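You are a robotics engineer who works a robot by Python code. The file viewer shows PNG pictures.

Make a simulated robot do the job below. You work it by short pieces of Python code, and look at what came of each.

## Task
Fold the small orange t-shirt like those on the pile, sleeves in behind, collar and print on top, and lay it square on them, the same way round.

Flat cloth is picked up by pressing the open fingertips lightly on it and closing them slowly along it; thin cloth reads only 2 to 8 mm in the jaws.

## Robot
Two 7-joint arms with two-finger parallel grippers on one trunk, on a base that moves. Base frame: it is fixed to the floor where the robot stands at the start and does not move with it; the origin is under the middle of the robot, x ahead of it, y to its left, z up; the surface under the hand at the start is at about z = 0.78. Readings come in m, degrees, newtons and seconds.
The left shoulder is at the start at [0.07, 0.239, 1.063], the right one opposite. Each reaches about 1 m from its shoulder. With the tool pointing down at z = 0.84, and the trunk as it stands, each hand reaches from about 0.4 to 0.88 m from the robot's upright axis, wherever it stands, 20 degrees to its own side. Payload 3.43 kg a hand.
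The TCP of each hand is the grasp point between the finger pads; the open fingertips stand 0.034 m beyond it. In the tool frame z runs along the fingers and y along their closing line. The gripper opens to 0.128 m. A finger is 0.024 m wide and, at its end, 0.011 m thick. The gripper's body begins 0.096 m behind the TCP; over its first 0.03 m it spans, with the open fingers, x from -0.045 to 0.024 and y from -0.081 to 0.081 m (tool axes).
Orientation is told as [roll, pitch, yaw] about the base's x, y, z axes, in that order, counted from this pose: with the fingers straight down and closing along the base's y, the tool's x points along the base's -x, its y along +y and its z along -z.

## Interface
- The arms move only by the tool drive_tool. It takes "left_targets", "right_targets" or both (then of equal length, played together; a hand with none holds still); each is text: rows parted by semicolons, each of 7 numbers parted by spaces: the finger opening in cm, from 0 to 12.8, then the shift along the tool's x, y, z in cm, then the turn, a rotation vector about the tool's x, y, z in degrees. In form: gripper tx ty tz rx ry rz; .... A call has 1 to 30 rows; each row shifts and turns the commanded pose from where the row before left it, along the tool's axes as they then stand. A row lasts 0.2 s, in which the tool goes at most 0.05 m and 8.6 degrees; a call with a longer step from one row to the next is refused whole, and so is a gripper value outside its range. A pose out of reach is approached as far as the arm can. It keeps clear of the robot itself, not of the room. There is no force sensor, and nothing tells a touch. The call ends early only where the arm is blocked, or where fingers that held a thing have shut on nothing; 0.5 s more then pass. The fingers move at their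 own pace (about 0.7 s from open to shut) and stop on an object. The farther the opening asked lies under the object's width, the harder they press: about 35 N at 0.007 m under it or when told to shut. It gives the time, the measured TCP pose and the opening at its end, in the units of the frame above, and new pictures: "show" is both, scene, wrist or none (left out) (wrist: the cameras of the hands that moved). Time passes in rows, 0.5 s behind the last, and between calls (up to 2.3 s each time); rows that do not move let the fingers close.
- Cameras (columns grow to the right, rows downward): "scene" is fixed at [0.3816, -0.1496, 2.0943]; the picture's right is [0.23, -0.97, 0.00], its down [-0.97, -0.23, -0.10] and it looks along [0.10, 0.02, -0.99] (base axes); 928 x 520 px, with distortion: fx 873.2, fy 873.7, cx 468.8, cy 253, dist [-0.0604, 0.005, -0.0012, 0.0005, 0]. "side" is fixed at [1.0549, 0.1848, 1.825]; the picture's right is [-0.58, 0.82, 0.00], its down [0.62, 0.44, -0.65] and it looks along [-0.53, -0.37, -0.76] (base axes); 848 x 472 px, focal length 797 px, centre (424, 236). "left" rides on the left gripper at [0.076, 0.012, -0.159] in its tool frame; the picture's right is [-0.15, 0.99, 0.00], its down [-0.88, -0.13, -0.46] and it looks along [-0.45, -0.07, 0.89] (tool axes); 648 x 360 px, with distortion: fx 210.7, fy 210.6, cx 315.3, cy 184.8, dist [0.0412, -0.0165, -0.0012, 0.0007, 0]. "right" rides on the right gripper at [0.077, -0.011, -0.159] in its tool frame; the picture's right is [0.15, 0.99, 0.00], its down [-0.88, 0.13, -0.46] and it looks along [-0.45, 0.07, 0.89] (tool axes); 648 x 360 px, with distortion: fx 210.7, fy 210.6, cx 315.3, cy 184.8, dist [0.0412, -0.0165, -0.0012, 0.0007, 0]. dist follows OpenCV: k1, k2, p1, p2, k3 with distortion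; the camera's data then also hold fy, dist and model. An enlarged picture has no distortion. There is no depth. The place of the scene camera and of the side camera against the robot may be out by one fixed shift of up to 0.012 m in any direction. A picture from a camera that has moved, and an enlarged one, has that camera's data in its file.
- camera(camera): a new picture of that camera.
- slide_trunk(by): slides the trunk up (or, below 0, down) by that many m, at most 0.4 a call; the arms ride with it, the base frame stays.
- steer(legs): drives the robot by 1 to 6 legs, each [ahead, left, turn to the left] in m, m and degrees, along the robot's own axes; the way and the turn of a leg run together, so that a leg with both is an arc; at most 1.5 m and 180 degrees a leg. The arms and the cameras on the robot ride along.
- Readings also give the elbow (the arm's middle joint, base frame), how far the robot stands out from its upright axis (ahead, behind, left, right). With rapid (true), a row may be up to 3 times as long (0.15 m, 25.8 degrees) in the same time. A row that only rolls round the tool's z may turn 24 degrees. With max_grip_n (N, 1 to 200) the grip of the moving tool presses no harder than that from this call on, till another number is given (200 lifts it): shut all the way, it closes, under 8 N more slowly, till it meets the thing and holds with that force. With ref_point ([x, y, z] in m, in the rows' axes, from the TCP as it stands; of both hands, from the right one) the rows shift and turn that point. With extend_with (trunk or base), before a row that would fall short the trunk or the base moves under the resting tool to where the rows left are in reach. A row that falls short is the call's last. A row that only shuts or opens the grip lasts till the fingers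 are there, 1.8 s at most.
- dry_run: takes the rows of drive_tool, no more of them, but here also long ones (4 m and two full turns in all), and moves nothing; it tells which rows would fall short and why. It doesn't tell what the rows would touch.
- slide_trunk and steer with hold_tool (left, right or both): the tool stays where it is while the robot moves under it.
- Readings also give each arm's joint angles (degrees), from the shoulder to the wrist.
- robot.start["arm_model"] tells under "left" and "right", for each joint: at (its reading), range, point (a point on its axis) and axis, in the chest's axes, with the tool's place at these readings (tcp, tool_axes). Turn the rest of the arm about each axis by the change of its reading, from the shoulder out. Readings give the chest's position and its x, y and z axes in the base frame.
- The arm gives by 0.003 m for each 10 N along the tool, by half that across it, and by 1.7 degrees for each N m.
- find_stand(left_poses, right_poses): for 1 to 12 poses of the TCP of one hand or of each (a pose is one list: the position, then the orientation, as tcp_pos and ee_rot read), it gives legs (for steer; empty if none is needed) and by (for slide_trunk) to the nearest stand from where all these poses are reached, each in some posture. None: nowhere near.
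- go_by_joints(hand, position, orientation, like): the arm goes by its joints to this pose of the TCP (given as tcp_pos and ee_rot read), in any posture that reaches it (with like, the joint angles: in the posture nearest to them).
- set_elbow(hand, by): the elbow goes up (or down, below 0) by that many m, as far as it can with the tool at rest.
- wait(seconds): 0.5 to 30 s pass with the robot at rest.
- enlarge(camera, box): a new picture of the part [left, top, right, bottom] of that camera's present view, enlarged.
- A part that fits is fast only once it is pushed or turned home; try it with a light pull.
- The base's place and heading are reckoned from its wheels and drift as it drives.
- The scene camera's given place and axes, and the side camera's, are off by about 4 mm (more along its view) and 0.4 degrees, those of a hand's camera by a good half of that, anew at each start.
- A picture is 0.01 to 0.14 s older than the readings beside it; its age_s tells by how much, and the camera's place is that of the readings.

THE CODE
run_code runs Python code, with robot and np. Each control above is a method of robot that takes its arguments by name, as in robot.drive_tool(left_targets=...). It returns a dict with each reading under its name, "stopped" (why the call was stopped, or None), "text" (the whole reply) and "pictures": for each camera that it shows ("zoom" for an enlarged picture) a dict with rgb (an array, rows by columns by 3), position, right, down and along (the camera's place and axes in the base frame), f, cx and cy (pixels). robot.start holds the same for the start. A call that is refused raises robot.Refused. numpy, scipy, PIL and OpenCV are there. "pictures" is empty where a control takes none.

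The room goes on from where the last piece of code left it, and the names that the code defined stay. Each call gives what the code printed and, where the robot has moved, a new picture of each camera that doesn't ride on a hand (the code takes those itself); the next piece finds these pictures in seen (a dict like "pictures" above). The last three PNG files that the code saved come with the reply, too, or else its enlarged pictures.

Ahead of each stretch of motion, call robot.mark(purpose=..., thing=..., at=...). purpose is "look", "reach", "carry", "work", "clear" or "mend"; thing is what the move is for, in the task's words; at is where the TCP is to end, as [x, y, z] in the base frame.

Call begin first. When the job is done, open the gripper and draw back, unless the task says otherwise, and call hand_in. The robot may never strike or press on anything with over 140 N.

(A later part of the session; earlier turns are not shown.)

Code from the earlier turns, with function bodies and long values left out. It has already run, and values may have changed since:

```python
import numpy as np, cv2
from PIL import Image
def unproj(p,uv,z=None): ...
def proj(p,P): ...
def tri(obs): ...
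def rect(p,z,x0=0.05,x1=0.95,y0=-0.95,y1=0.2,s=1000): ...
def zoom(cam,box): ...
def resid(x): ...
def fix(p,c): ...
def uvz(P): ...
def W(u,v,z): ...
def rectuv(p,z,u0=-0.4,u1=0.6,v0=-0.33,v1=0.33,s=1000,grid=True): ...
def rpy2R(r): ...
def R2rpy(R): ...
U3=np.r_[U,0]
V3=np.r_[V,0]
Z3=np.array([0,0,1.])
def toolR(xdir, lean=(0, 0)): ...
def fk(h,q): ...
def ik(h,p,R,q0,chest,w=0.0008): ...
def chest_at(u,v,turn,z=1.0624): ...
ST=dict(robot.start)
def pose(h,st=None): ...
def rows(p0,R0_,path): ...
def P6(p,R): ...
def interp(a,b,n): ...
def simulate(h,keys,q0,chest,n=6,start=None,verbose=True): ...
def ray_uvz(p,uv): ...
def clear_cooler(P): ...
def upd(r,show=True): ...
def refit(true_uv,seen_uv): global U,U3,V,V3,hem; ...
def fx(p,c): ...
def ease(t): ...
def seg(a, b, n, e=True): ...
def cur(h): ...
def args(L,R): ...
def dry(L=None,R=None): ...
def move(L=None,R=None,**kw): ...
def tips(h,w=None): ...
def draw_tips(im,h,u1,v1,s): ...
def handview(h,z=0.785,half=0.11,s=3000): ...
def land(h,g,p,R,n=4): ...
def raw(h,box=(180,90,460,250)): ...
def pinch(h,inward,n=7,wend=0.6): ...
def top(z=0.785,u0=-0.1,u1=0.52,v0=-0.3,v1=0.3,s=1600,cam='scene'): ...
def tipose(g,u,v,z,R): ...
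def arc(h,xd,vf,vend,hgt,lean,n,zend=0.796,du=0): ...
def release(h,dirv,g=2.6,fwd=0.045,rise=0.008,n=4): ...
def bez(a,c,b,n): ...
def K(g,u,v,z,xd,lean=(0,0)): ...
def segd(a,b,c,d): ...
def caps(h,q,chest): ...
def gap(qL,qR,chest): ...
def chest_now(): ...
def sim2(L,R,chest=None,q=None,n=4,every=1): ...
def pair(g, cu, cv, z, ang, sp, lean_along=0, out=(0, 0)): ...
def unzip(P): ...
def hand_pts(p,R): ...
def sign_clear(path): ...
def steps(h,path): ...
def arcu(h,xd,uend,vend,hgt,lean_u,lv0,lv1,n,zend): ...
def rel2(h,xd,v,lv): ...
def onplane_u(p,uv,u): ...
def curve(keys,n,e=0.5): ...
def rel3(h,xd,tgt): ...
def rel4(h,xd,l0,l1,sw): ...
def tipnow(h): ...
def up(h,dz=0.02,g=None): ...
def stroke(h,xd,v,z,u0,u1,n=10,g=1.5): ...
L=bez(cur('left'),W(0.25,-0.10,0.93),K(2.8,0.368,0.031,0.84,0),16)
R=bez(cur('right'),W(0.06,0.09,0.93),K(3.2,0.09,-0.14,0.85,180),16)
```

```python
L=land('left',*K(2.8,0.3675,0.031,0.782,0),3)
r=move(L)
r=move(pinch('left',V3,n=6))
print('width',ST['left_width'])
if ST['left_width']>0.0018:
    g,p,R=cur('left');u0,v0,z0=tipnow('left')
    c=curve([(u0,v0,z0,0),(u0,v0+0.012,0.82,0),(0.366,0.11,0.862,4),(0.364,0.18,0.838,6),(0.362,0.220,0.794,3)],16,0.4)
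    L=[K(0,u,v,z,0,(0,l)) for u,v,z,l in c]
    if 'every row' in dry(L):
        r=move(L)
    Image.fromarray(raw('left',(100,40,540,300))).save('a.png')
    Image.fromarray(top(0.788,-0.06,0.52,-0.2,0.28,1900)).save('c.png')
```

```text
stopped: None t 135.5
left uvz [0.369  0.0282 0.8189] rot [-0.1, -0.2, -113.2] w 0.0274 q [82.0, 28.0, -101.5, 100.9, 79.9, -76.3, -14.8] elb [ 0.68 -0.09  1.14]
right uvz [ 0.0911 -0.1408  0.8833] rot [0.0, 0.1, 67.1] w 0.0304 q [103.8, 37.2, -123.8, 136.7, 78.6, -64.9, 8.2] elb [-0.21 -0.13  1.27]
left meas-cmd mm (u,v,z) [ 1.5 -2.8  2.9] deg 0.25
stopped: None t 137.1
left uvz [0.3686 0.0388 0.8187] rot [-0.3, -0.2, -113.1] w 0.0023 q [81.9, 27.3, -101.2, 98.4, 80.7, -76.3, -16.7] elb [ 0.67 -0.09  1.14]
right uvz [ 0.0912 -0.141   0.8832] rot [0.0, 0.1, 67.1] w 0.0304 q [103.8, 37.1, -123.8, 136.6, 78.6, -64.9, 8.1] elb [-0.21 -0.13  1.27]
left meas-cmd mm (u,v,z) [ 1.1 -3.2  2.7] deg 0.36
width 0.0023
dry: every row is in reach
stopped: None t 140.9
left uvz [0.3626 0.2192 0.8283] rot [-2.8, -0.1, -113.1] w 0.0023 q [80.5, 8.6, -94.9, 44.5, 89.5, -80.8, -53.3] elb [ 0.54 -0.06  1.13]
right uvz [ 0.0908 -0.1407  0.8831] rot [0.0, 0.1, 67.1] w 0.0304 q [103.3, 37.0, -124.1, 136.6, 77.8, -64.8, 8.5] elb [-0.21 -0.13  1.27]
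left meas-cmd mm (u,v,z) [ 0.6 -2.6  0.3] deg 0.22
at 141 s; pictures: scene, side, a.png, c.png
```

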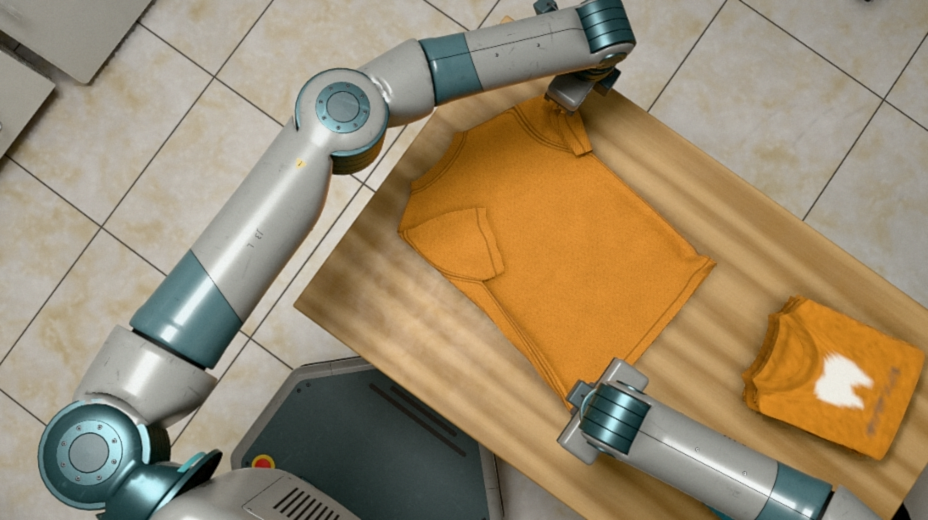

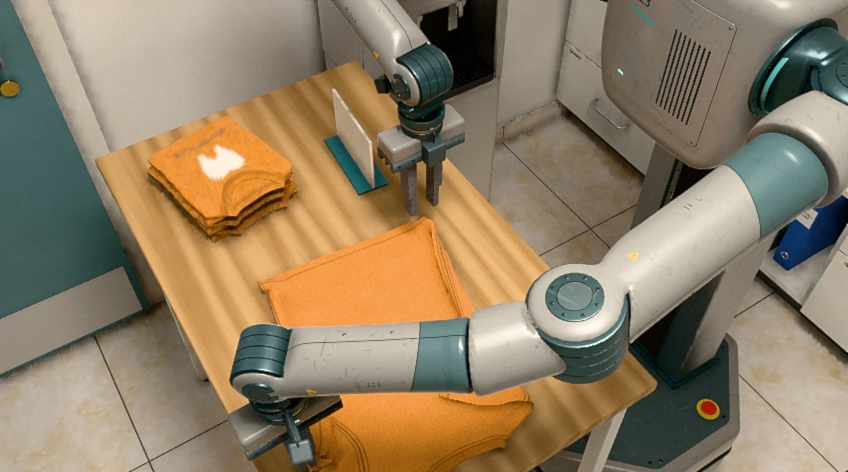

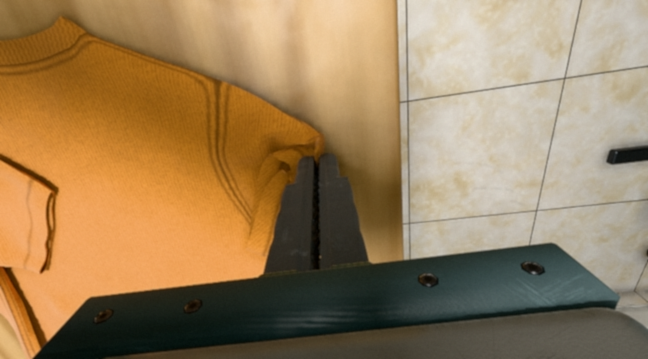

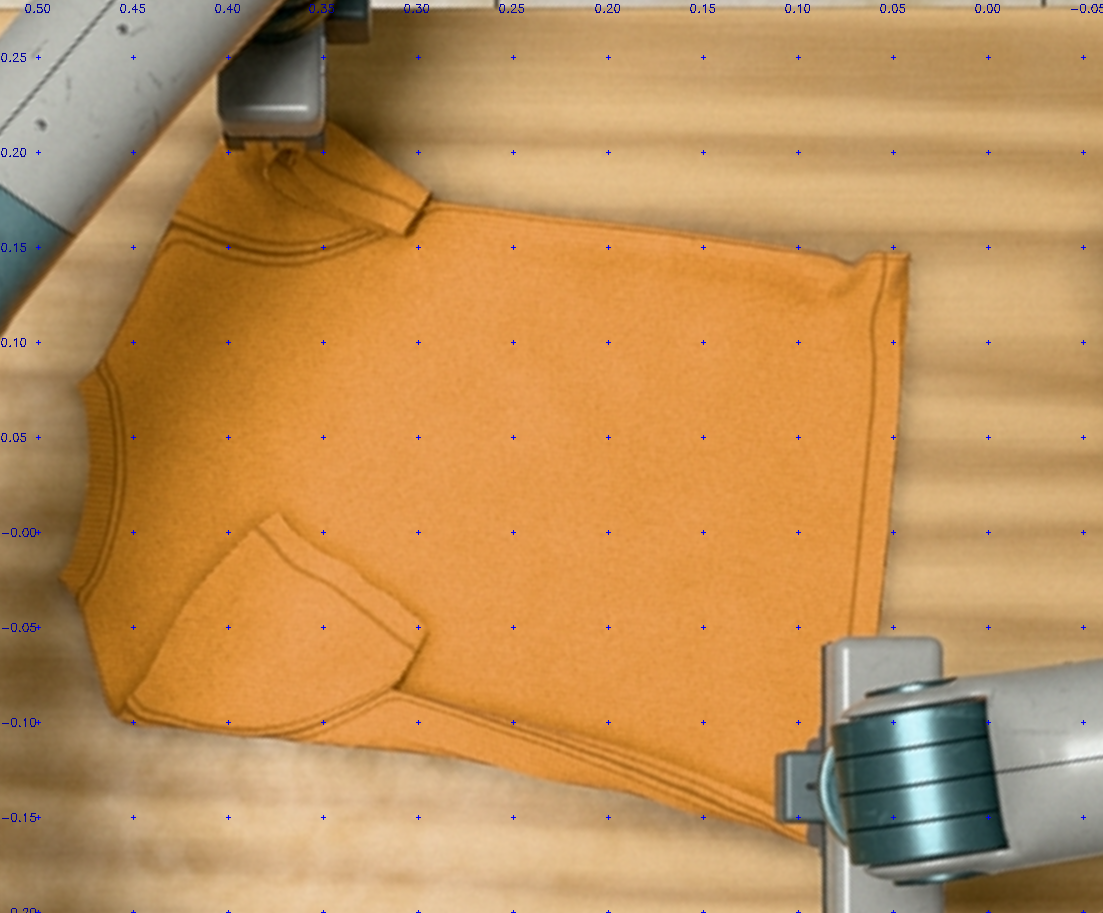

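```python
SF={'o':np.array([0.054,-0.017]),'phi':5.9}
def AB():
    f=np.radians(SF['phi']);return np.array([np.cos(f),np.sin(f)]),np.array([-np.sin(f),np.cos(f)])
def toS(u,v):
    a,b=AB();d=np.array([u,v])-SF['o'];return np.array([d@a,d@b])
def KS(g,x,y,z,xd,lean=(0,0)):
    a,b=AB();return K(g,*(SF['o']+x*a+y*b),z,xd+SF['phi'],tuple(lean[0]*a+lean[1]*b))
def dirS(i):
    e=AB()[i];return e[0]*U3+e[1]*V3
def tipS(h):
    t=tipnow(h);return np.r_[toS(*t[:2]),t[2]]
u0,v0,z0=tipnow('left')
L=[K(g,u0,v0+dv,z0+dz,0,(0,l)) for g,dv,dz,l in[(1.4,0.005,0,2),(2.2,0.009,-0.001,1),(2.6,0.016,-0.002,-1),(2.6,0.028,-0.002,-4),(2.6,0.038,0.0,-6),(2.6,0.041,0.015,-7),(2.6,0.036,0.04,-7)]]
print(toS(0.375,0.011),toS(0.09,-0.165))
L+=bez(L[-1],W(0.365,0.2,0.93),KS(2.8,0.321,-0.030,0.84,0),10)
R=seg(cur('right'),KS(3.2,0.026,-0.131,0.84,180),len(L))
robot.mark(purpose='mend',thing='small orange t-shirt: fold the near side in again',at=[float(x) for x in W(0.375,-0.015,0.82)])
print(steps('left',L))
if 'every row' in dry(L,R):
    r=move(L,R)
    Image.fromarray(np.hstack([handview('left',0.789),handview('right',0.787)])).save('a.png')
    Image.fromarray(top(0.788,-0.06,0.52,-0.2,0.28,1900)).save('c.png')
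```

```text
[ 0.3221778  -0.00514473] [ 0.02059601 -0.15091655]
[0.039 3.   ]
dry: every row is in reach
stopped: None t 144.8
left uvz [ 0.3774 -0.0164  0.8749] rot [0.2, 0.1, -119.0] w 0.0262 q [85.2, 31.7, -98.4, 112.6, 81.4, -81.5, -13.6] elb [ 0.7  -0.1   1.17]
right uvz [ 0.0943 -0.1452  0.8729] rot [0.2, 0.1, 61.4] w 0.0304 q [101.7, 36.7, -123.7, 136.6, 76.7, -65.1, 15.1] elb [-0.21 -0.13  1.26]
left meas-cmd mm (u,v,z) [ 1.  -2.5  0.9] deg 0.22
right meas-cmd mm (u,v,z) [ 0.9 -0.6 -1.1] deg 0.46
at 145 s; pictures: scene, side, a.png, c.png
```

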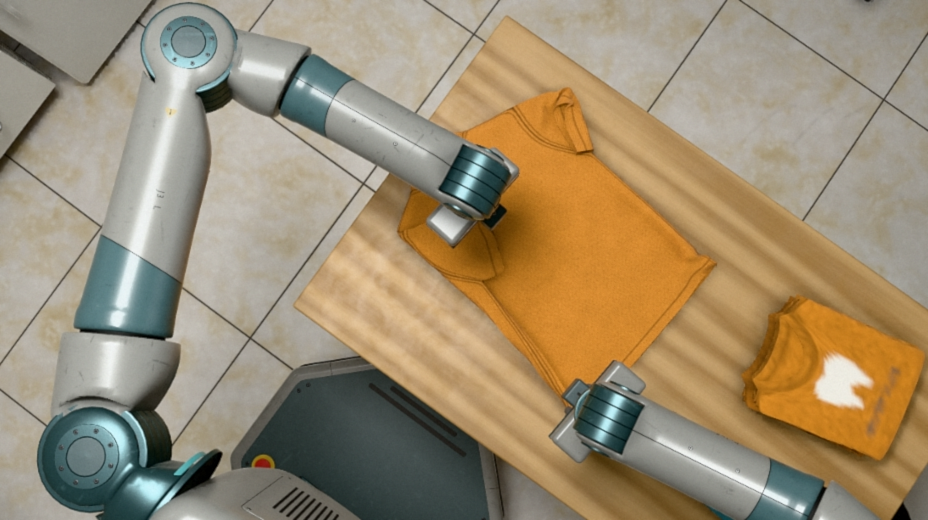

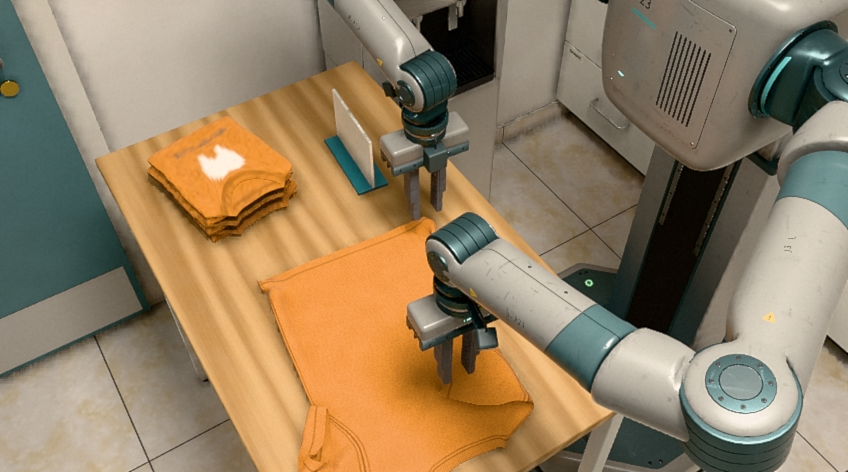

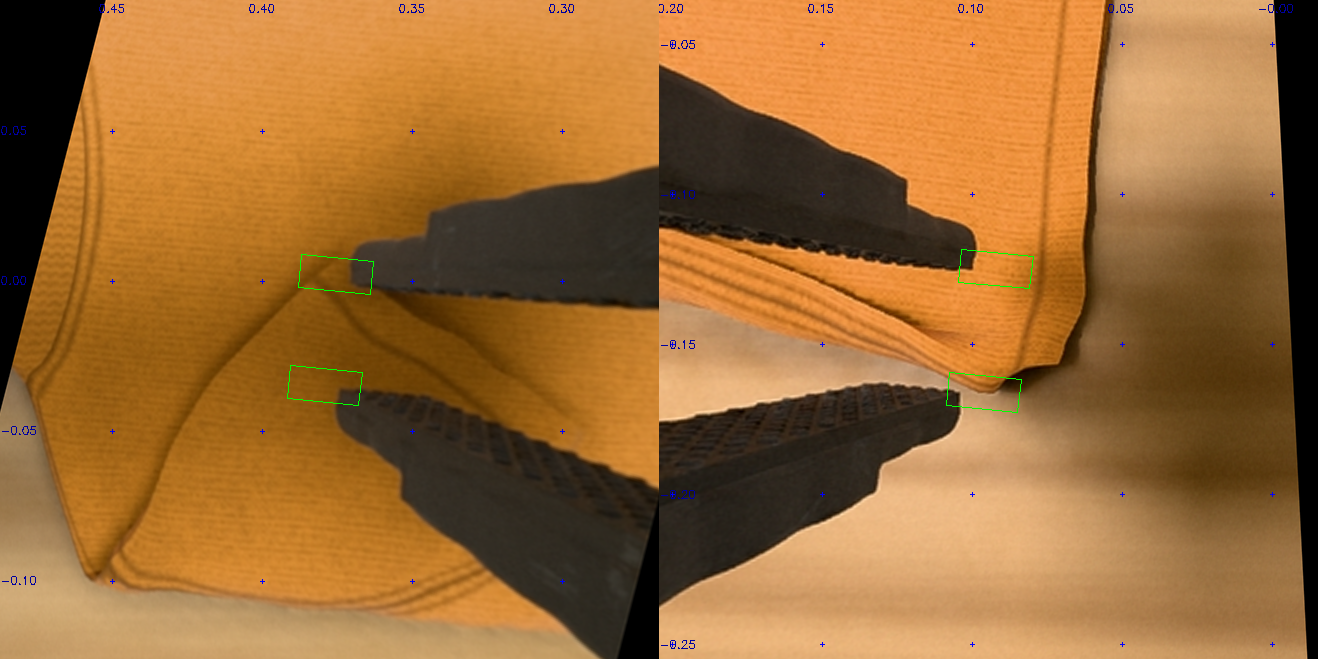

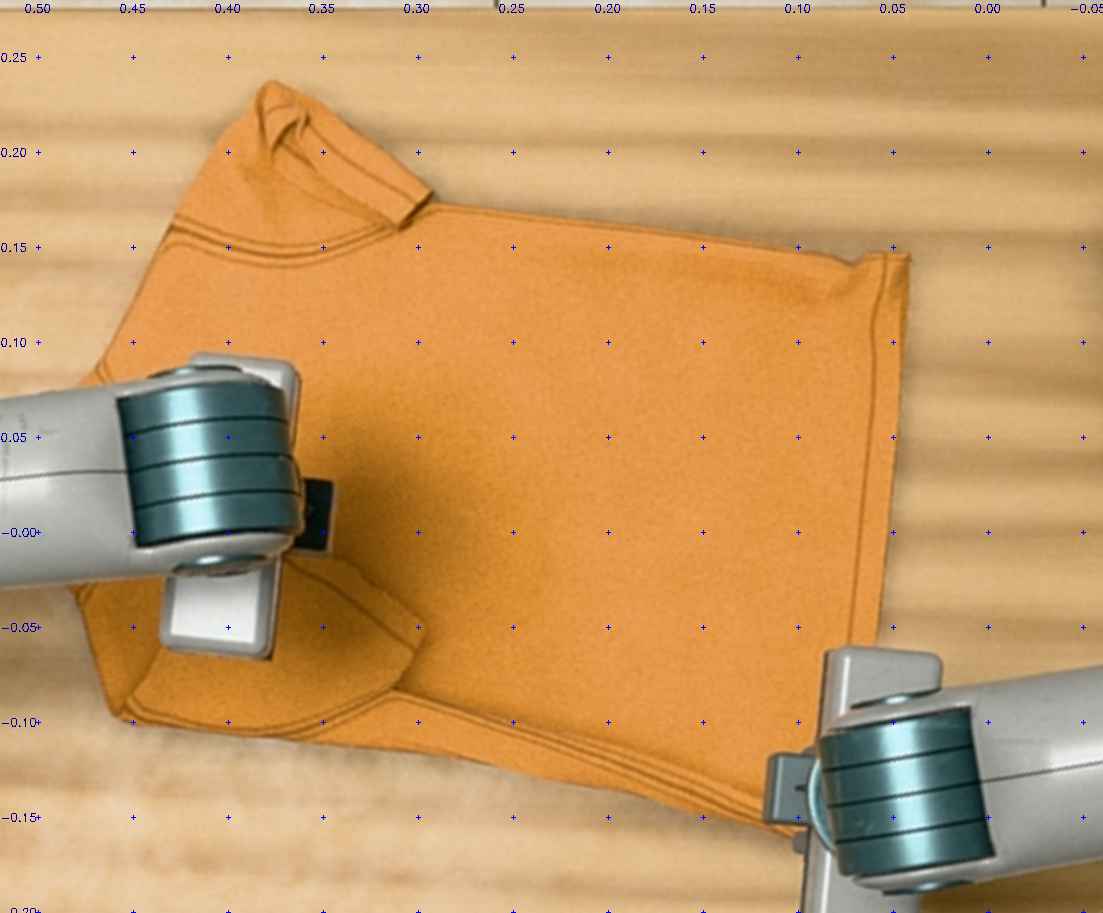

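```python
L=land('left',*KS(2.8,0.320,-0.030,0.782,0),3);R=land('right',*KS(3.2,0.026,-0.127,0.7815,180),3)
r=move(L,R)
r=move(pinch('left',-dirS(1)),pinch('right',dirS(1)))
Image.fromarray(np.hstack([raw('left'),raw('right')])).save('a.png')
Image.fromarray(top(0.788,-0.06,0.52,-0.2,0.28,1900)).save('c.png')
print(tipS('left'),tipS('right'))
```

```text
stopped: None t 146.3
left uvz [ 0.3763 -0.0171  0.8187] rot [0.2, 0.1, -119.1] w 0.0262 q [80.3, 30.6, -101.4, 109.5, 76.0, -77.7, -14.2] elb [ 0.7  -0.1   1.14]
right uvz [ 0.0941 -0.1412  0.8168] rot [0.2, 0.1, 61.0] w 0.0304 q [94.4, 35.5, -126.1, 132.3, 68.8, -63.3, 16.2] elb [-0.2  -0.12  1.22]
left meas-cmd mm (u,v,z) [ 0.9 -3.2  2.7] deg 0.25
right meas-cmd mm (u,v,z) [ 1.2 -0.6  1.3] deg 0.22
stopped: None t 148.2
left uvz [ 0.3774 -0.0273  0.8186] rot [0.4, 0.0, -119.2] w 0.0 q [80.1, 31.2, -101.5, 111.7, 75.1, -77.7, -12.6] elb [ 0.7  -0.1   1.14]
right uvz [ 0.0931 -0.1297  0.8169] rot [0.0, -0.1, 61.1] w 0.003 q [94.8, 35.8, -125.9, 130.7, 69.7, -62.7, 14.0] elb [-0.2  -0.12  1.22]
left meas-cmd mm (u,v,z) [ 0.9 -2.4  2.6] deg 0.45
right meas-cmd mm (u,v,z) [ 1.5 -2.   1.4] deg 0.14
[ 0.32  -0.041  0.782] [ 0.026  -0.114   0.7815]
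at 148 s; pictures: scene, side, a.png, c.png
```

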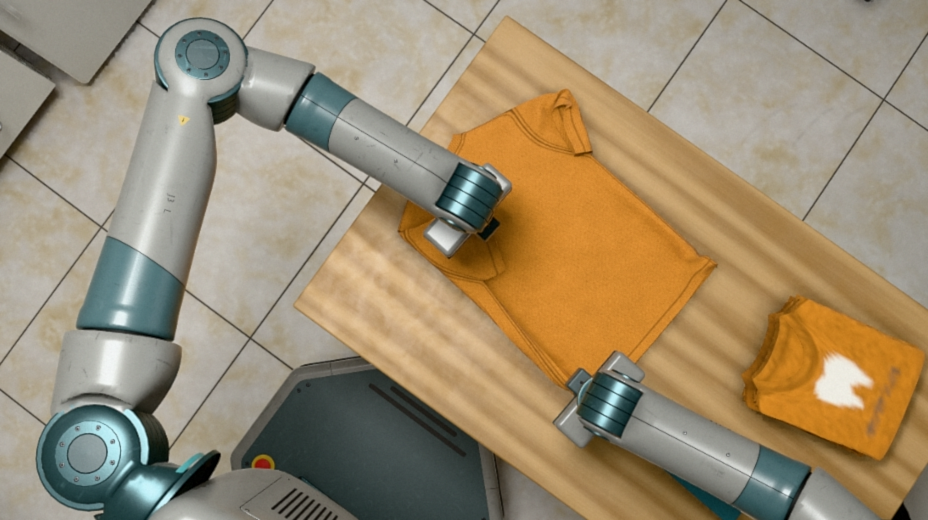

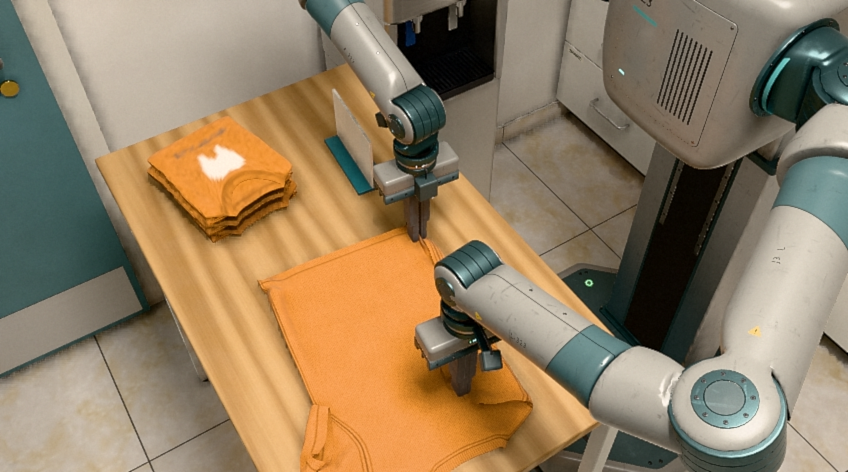

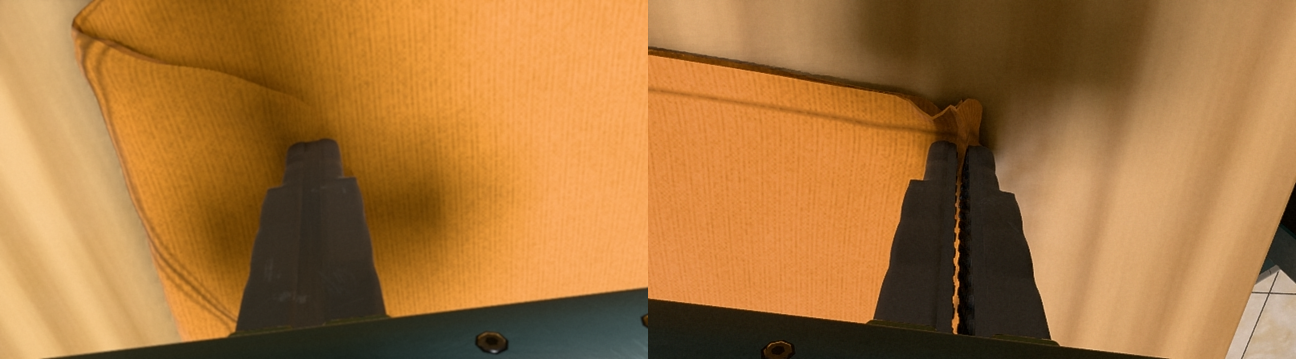

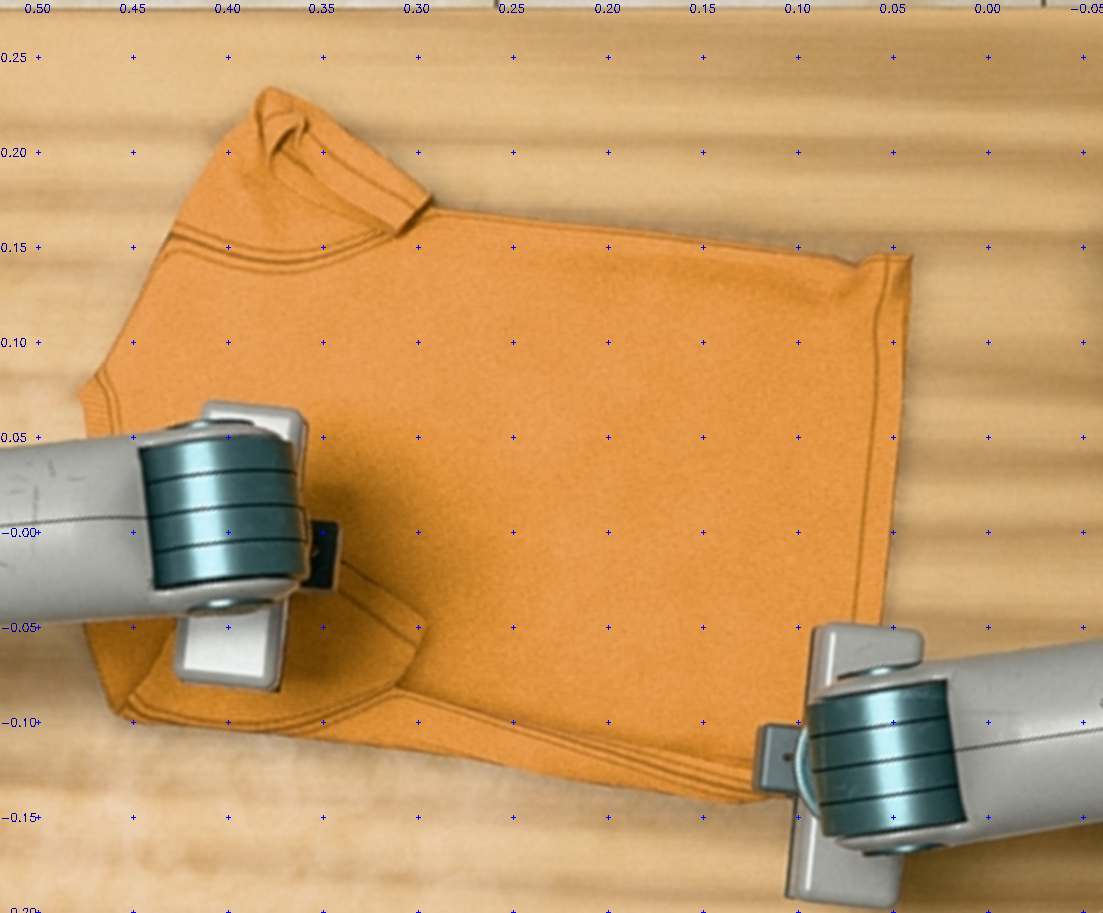

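```python
a=cur('left');b=KS(3.8,0.319,-0.043,0.7812,0)
L=[(0,a[1]+Z3*0.008,a[2]),(1.5,a[1]+Z3*0.018,a[2]),(3.2,b[1]+Z3*0.02,b[2]),(3.8,b[1]+Z3*0.014,b[2]),(3.8,b[1]+Z3*0.008,b[2]),(3.8,b[1]+Z3*0.003,b[2]),b]
r=move(L)
im1=raw('left')
r=move(pinch('left',-dirS(1)*0.5,n=8))
Image.fromarray(np.hstack([im1,raw('left')])).save('a.png')
Image.fromarray(top(0.788,-0.06,0.52,-0.2,0.28,1900)).save('c.png')
print(tipS('left'),tipS('right'))
```

```text
stopped: None t 149.9
left uvz [ 0.3768 -0.0299  0.8184] rot [-0.2, -0.1, -118.8] w 0.0384 q [79.7, 31.2, -101.1, 111.6, 75.5, -78.1, -12.5] elb [ 0.7  -0.1   1.13]
right uvz [ 0.093  -0.1296  0.817 ] rot [-0.1, -0.1, 61.1] w 0.003 q [94.8, 35.8, -125.9, 130.7, 69.7, -62.7, 14.0] elb [-0.2  -0.12  1.22]
left meas-cmd mm (u,v,z) [ 1.1 -3.   3.2] deg 0.30
stopped: None t 152.1
left uvz [ 0.3772 -0.0373  0.8185] rot [0.1, -0.2, -118.9] w 0.0061 q [79.6, 31.6, -101.2, 113.2, 74.7, -78.2, -11.2] elb [ 0.7  -0.1   1.13]
right uvz [ 0.093  -0.1295  0.8169] rot [0.0, -0.1, 61.1] w 0.003 q [94.8, 35.8, -125.9, 130.7, 69.7, -62.7, 14.0] elb [-0.2  -0.12  1.22]
left meas-cmd mm (u,v,z) [ 0.6 -2.3  3.3] deg 0.24
[ 0.319  -0.051   0.7812] [ 0.026  -0.114   0.7815]
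at 152 s; pictures: scene, side, a.png, c.png
```

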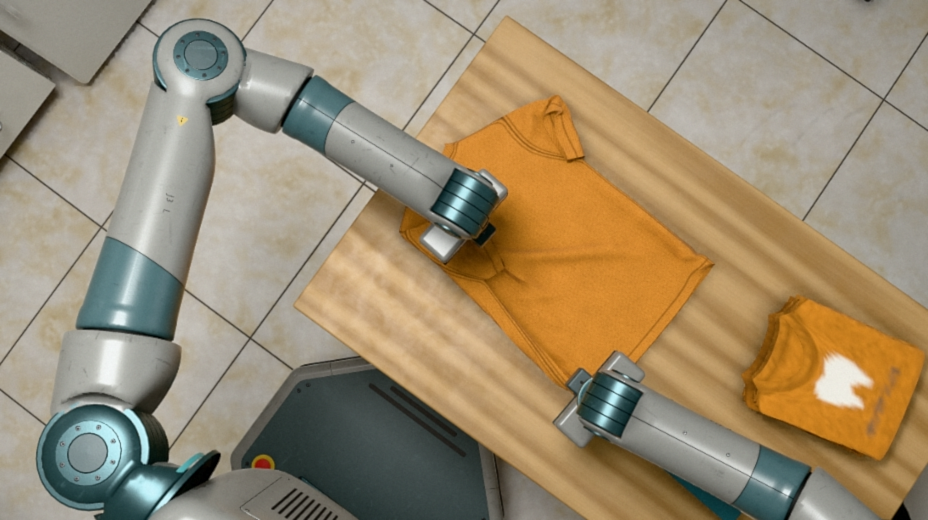

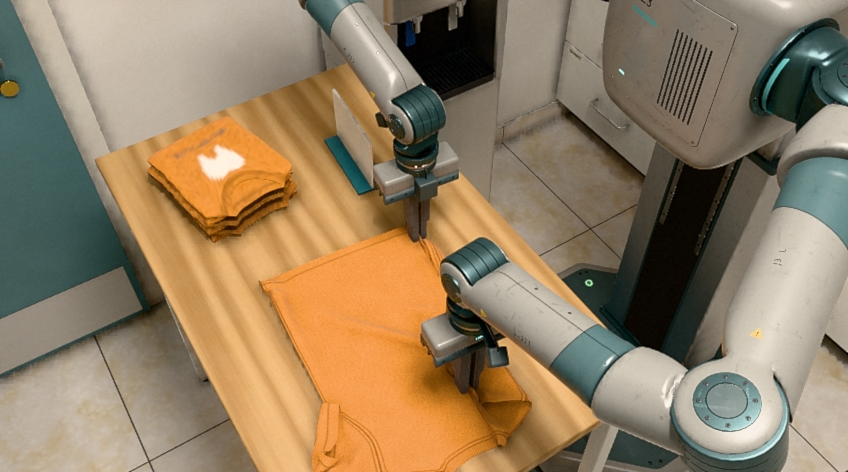

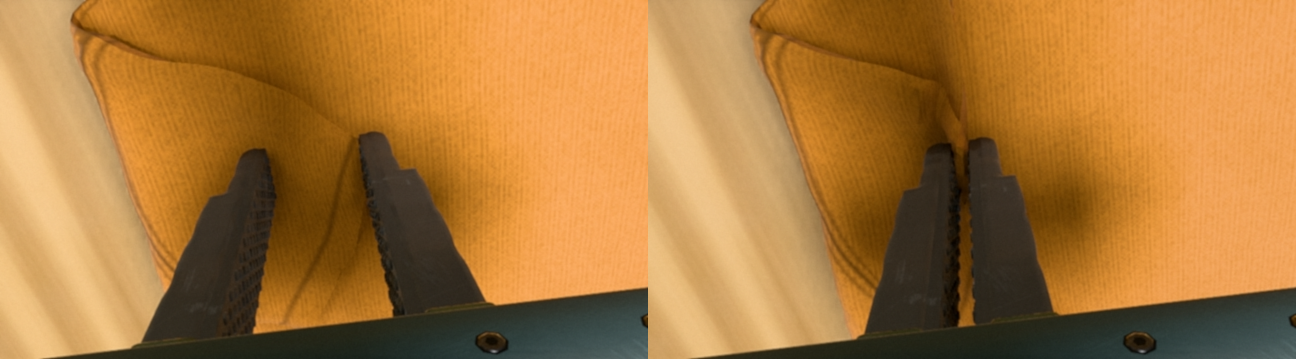

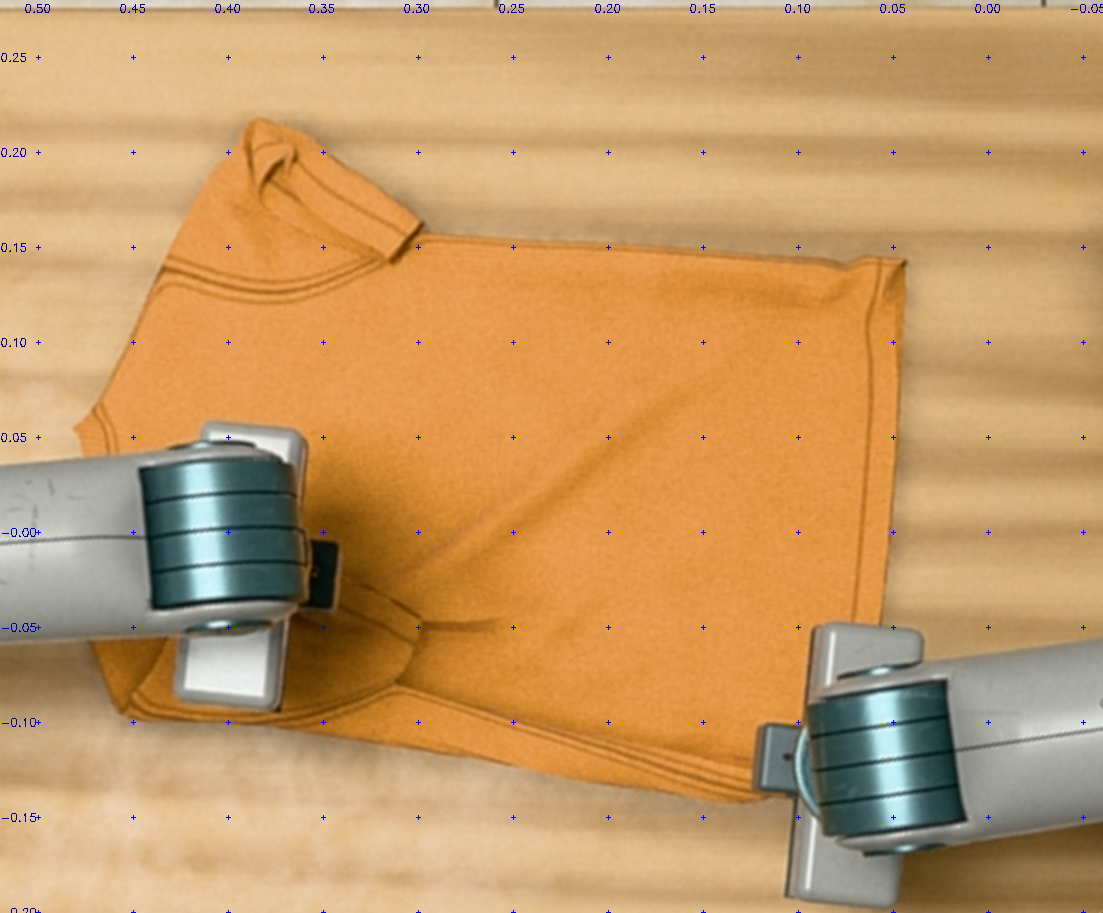

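```python
a=cur('left');e=dirS(1)
L=[(g,a[1]+e*(g-0.6)/200*0.55,a[2]) for g in(1.3,1.8,2.3,2.8,3.3,3.8)]
b=L[-1];L+=[b,(3.8,b[1]+Z3*0.008,b[2]),(3.4,b[1]+Z3*0.028-e*0.008,b[2])]
r=move(L)
Image.fromarray(handview('left',0.789,0.08,4000)).save('a.png')
Image.fromarray(top(0.788,-0.06,0.52,-0.2,0.28,1900)).save('c.png')
print(tipS('left'),tipS('right'))
```

```text
stopped: None t 154.9
left uvz [ 0.378  -0.0367  0.8439] rot [-0.3, -0.1, -119.1] w 0.0327 q [82.3, 31.9, -100.6, 114.3, 77.9, -79.4, -11.3] elb [ 0.7  -0.1   1.15]
right uvz [ 0.093  -0.1293  0.8169] rot [0.0, -0.1, 61.1] w 0.003 q [94.8, 35.8, -125.9, 130.7, 69.7, -62.7, 14.0] elb [-0.2  -0.12  1.22]
left meas-cmd mm (u,v,z) [ 1.5 -2.6  0.7] deg 0.33
[ 0.319  -0.0502  0.8092] [ 0.026  -0.114   0.7815]
at 155 s; pictures: scene, side, a.png, c.png
```

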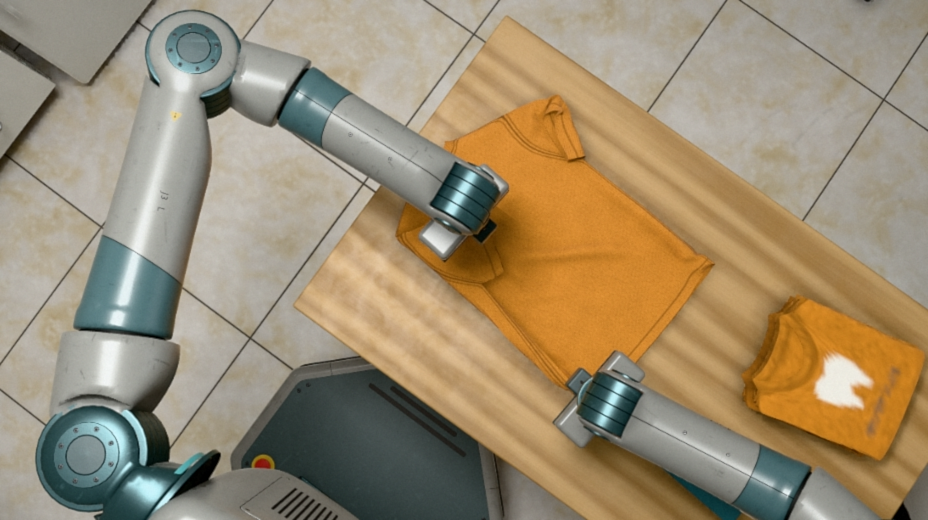

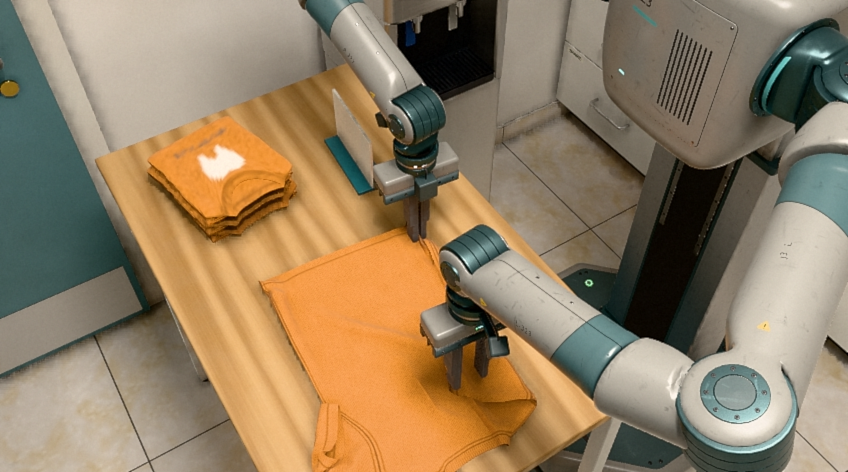

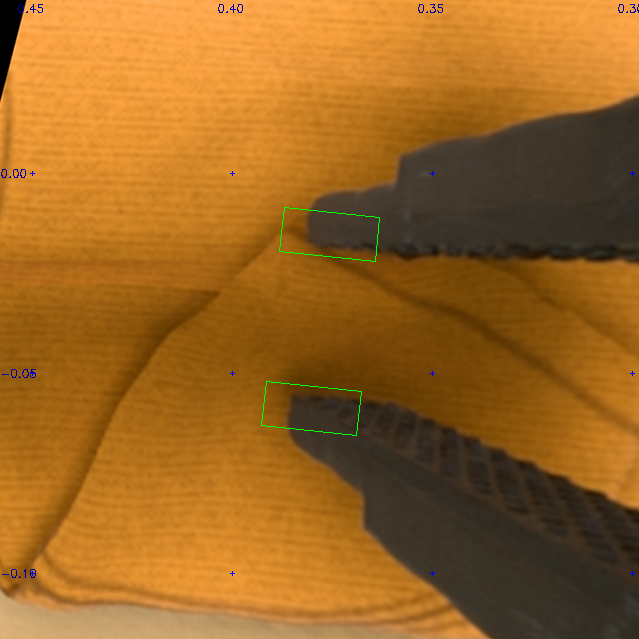

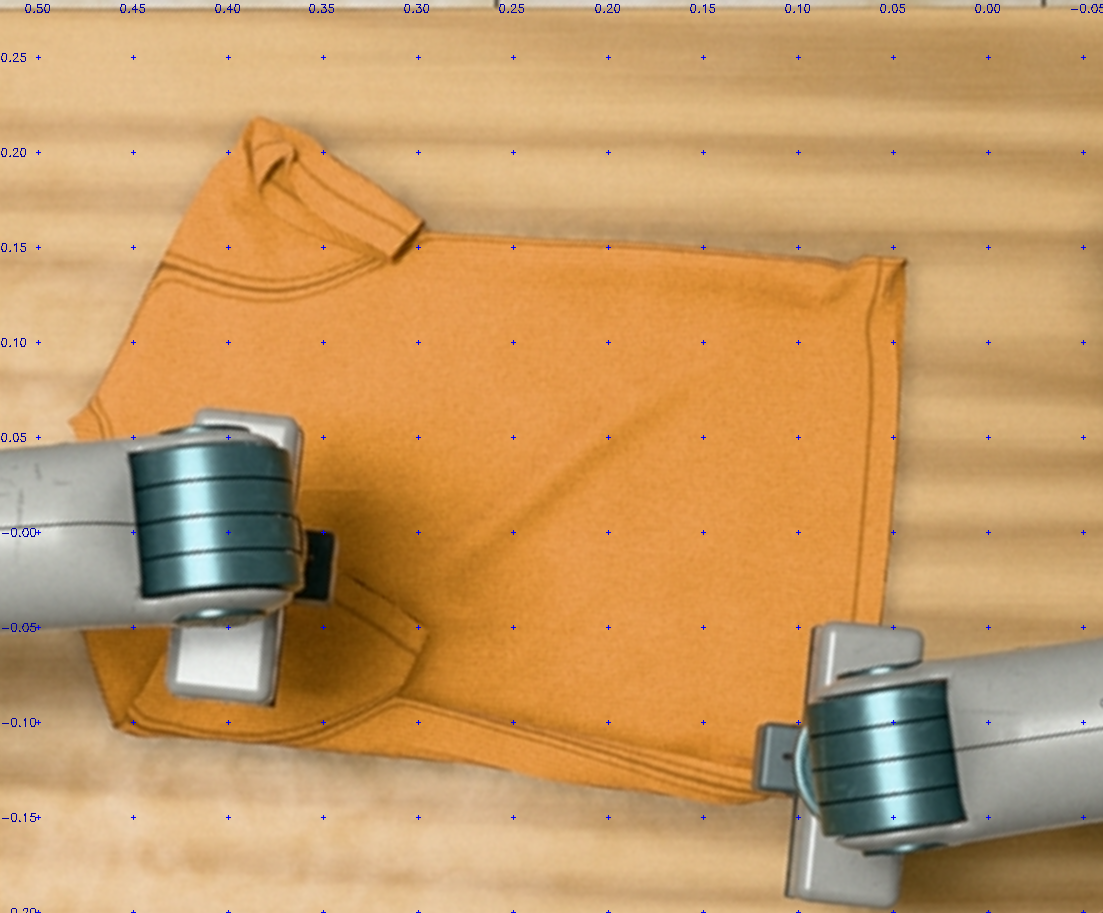

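```python
b=KS(3.2,0.322,-0.0665,0.7825,0)
L=bez(cur('left'),b[1]+Z3*0.026,b,5)
r=move(L)
im1=raw('left')
r=move(pinch('left',dirS(1)*0.6,n=7))
Image.fromarray(np.hstack([im1,raw('left')])).save('a.png')
Image.fromarray(top(0.788,-0.06,0.52,-0.2,0.28,1900)).save('c.png')
print(tipS('left'),tipS('right'))
```

```text
stopped: None t 156.6
left uvz [ 0.3815 -0.052   0.8186] rot [0.1, 0.2, -119.1] w 0.0315 q [79.7, 32.3, -102.0, 116.0, 73.9, -78.5, -9.2] elb [ 0.71 -0.11  1.13]
right uvz [ 0.0931 -0.1294  0.8169] rot [-0.1, -0.1, 61.1] w 0.003 q [94.7, 35.8, -125.9, 130.7, 69.7, -62.7, 14.0] elb [-0.2  -0.12  1.22]
left meas-cmd mm (u,v,z) [ 0.4 -2.   2.1] deg 0.25
stopped: None t 158.5
left uvz [ 0.3805 -0.0453  0.8188] rot [0.0, 0.1, -118.8] w 0.0057 q [79.8, 32.0, -101.8, 114.7, 74.5, -78.3, -10.1] elb [ 0.71 -0.11  1.13]
right uvz [ 0.0931 -0.1294  0.8169] rot [-0.1, -0.1, 61.1] w 0.003 q [94.8, 35.8, -125.9, 130.6, 69.7, -62.7, 14.0] elb [-0.2  -0.12  1.22]
left meas-cmd mm (u,v,z) [ 0.2 -3.   2.3] deg 0.22
[ 0.322  -0.0587  0.7825] [ 0.026  -0.114   0.7815]
at 159 s; pictures: scene, side, a.png, c.png
```

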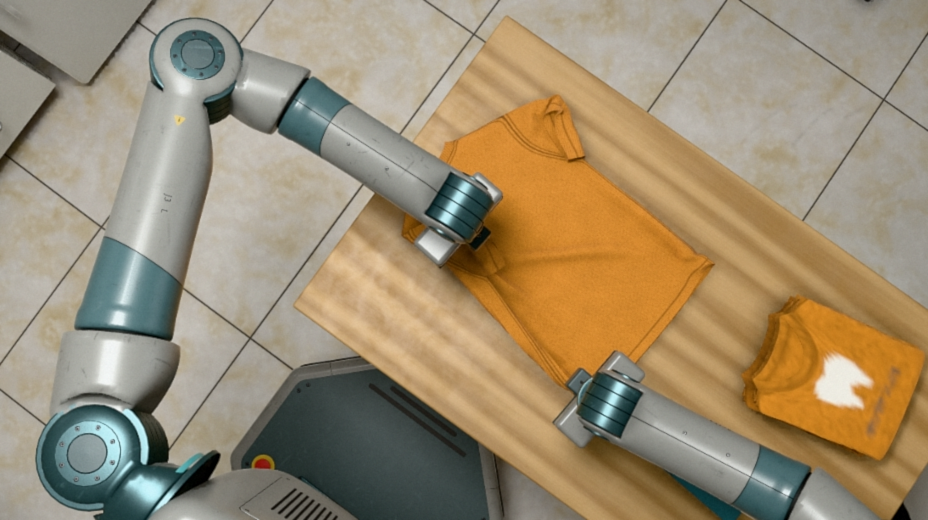

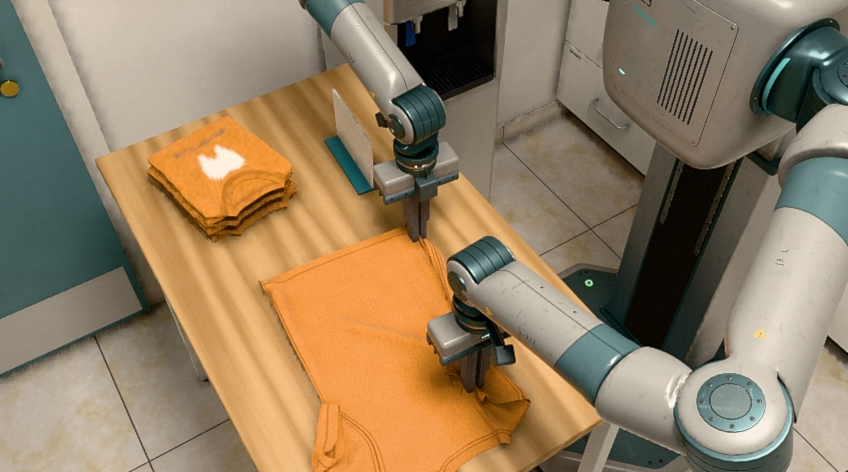

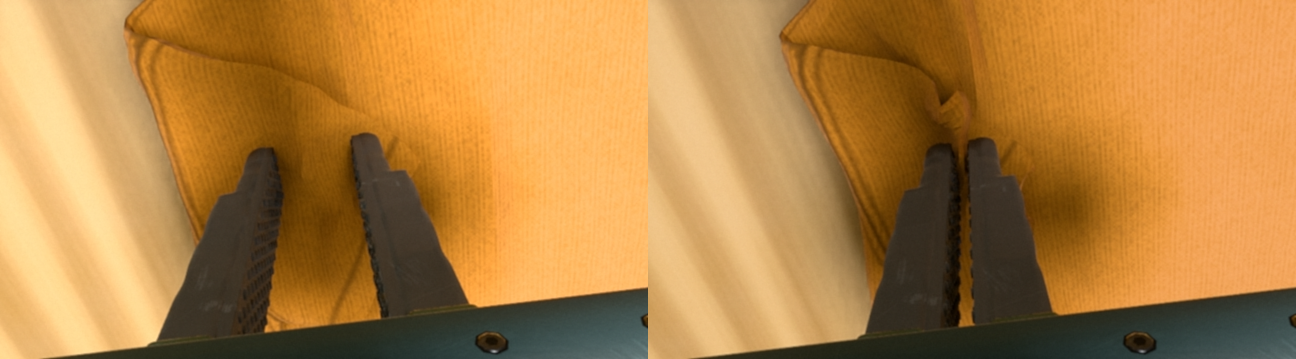

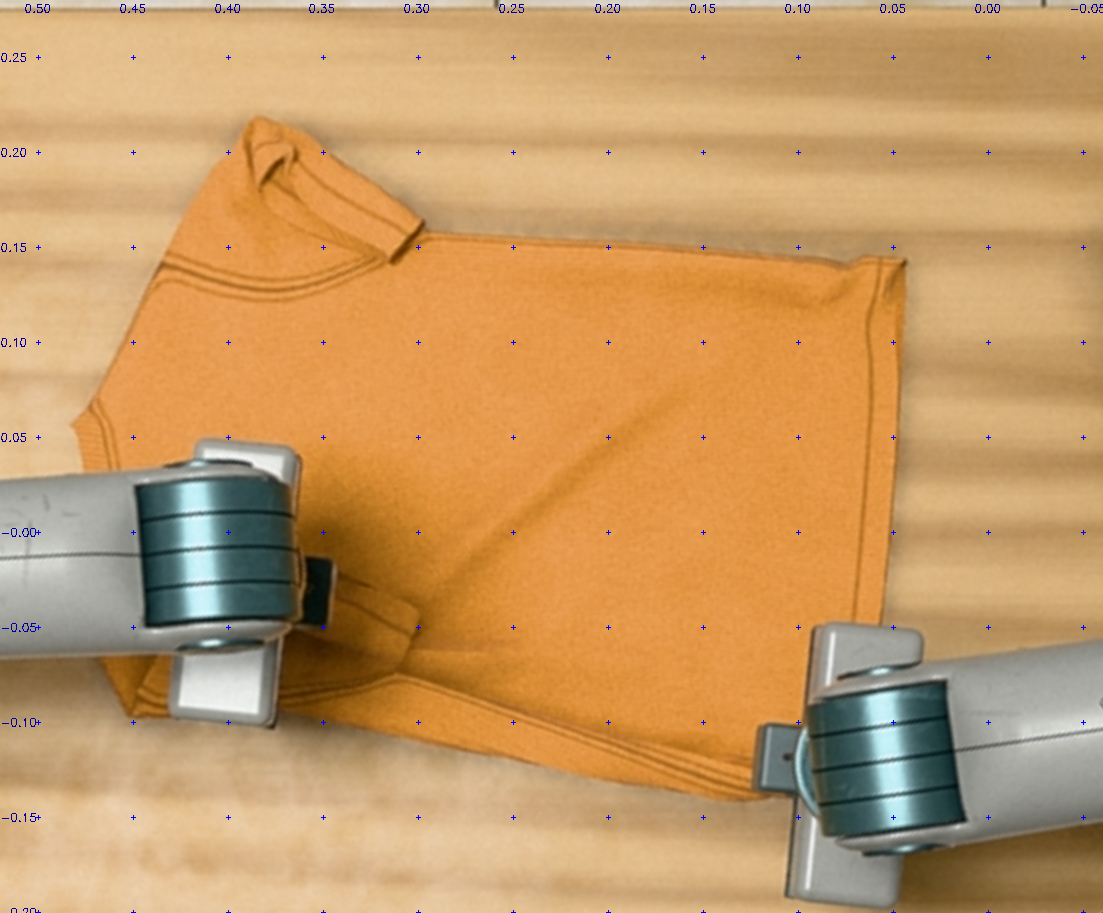

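```python
a=cur('left');L=seg(a,(0,a[1]+Z3*0.032,a[2]),4)
r=move(L)
Image.fromarray(raw('left',(170,60,470,230))).save('a.png')
Image.fromarray(zoom('side',[400,330,560,460])['rgb']).save('b.png')
Image.fromarray(zoom('scene',[390,170,540,300])['rgb']).save('c.png')
```

```text
stopped: None t 159.7
left uvz [ 0.3806 -0.0447  0.8487] rot [0.1, 0.1, -118.8] w 0.0057 q [82.2, 32.5, -100.0, 116.4, 77.3, -80.4, -9.7] elb [ 0.71 -0.1   1.15]
right uvz [ 0.093  -0.1293  0.8169] rot [0.0, -0.1, 61.1] w 0.003 q [94.8, 35.8, -125.9, 130.7, 69.7, -62.7, 14.0] elb [-0.2  -0.12  1.22]
left meas-cmd mm (u,v,z) [ 0.2 -2.4  0.2] deg 0.24
at 160 s; pictures: scene, side, a.png, b.png, c.png
```

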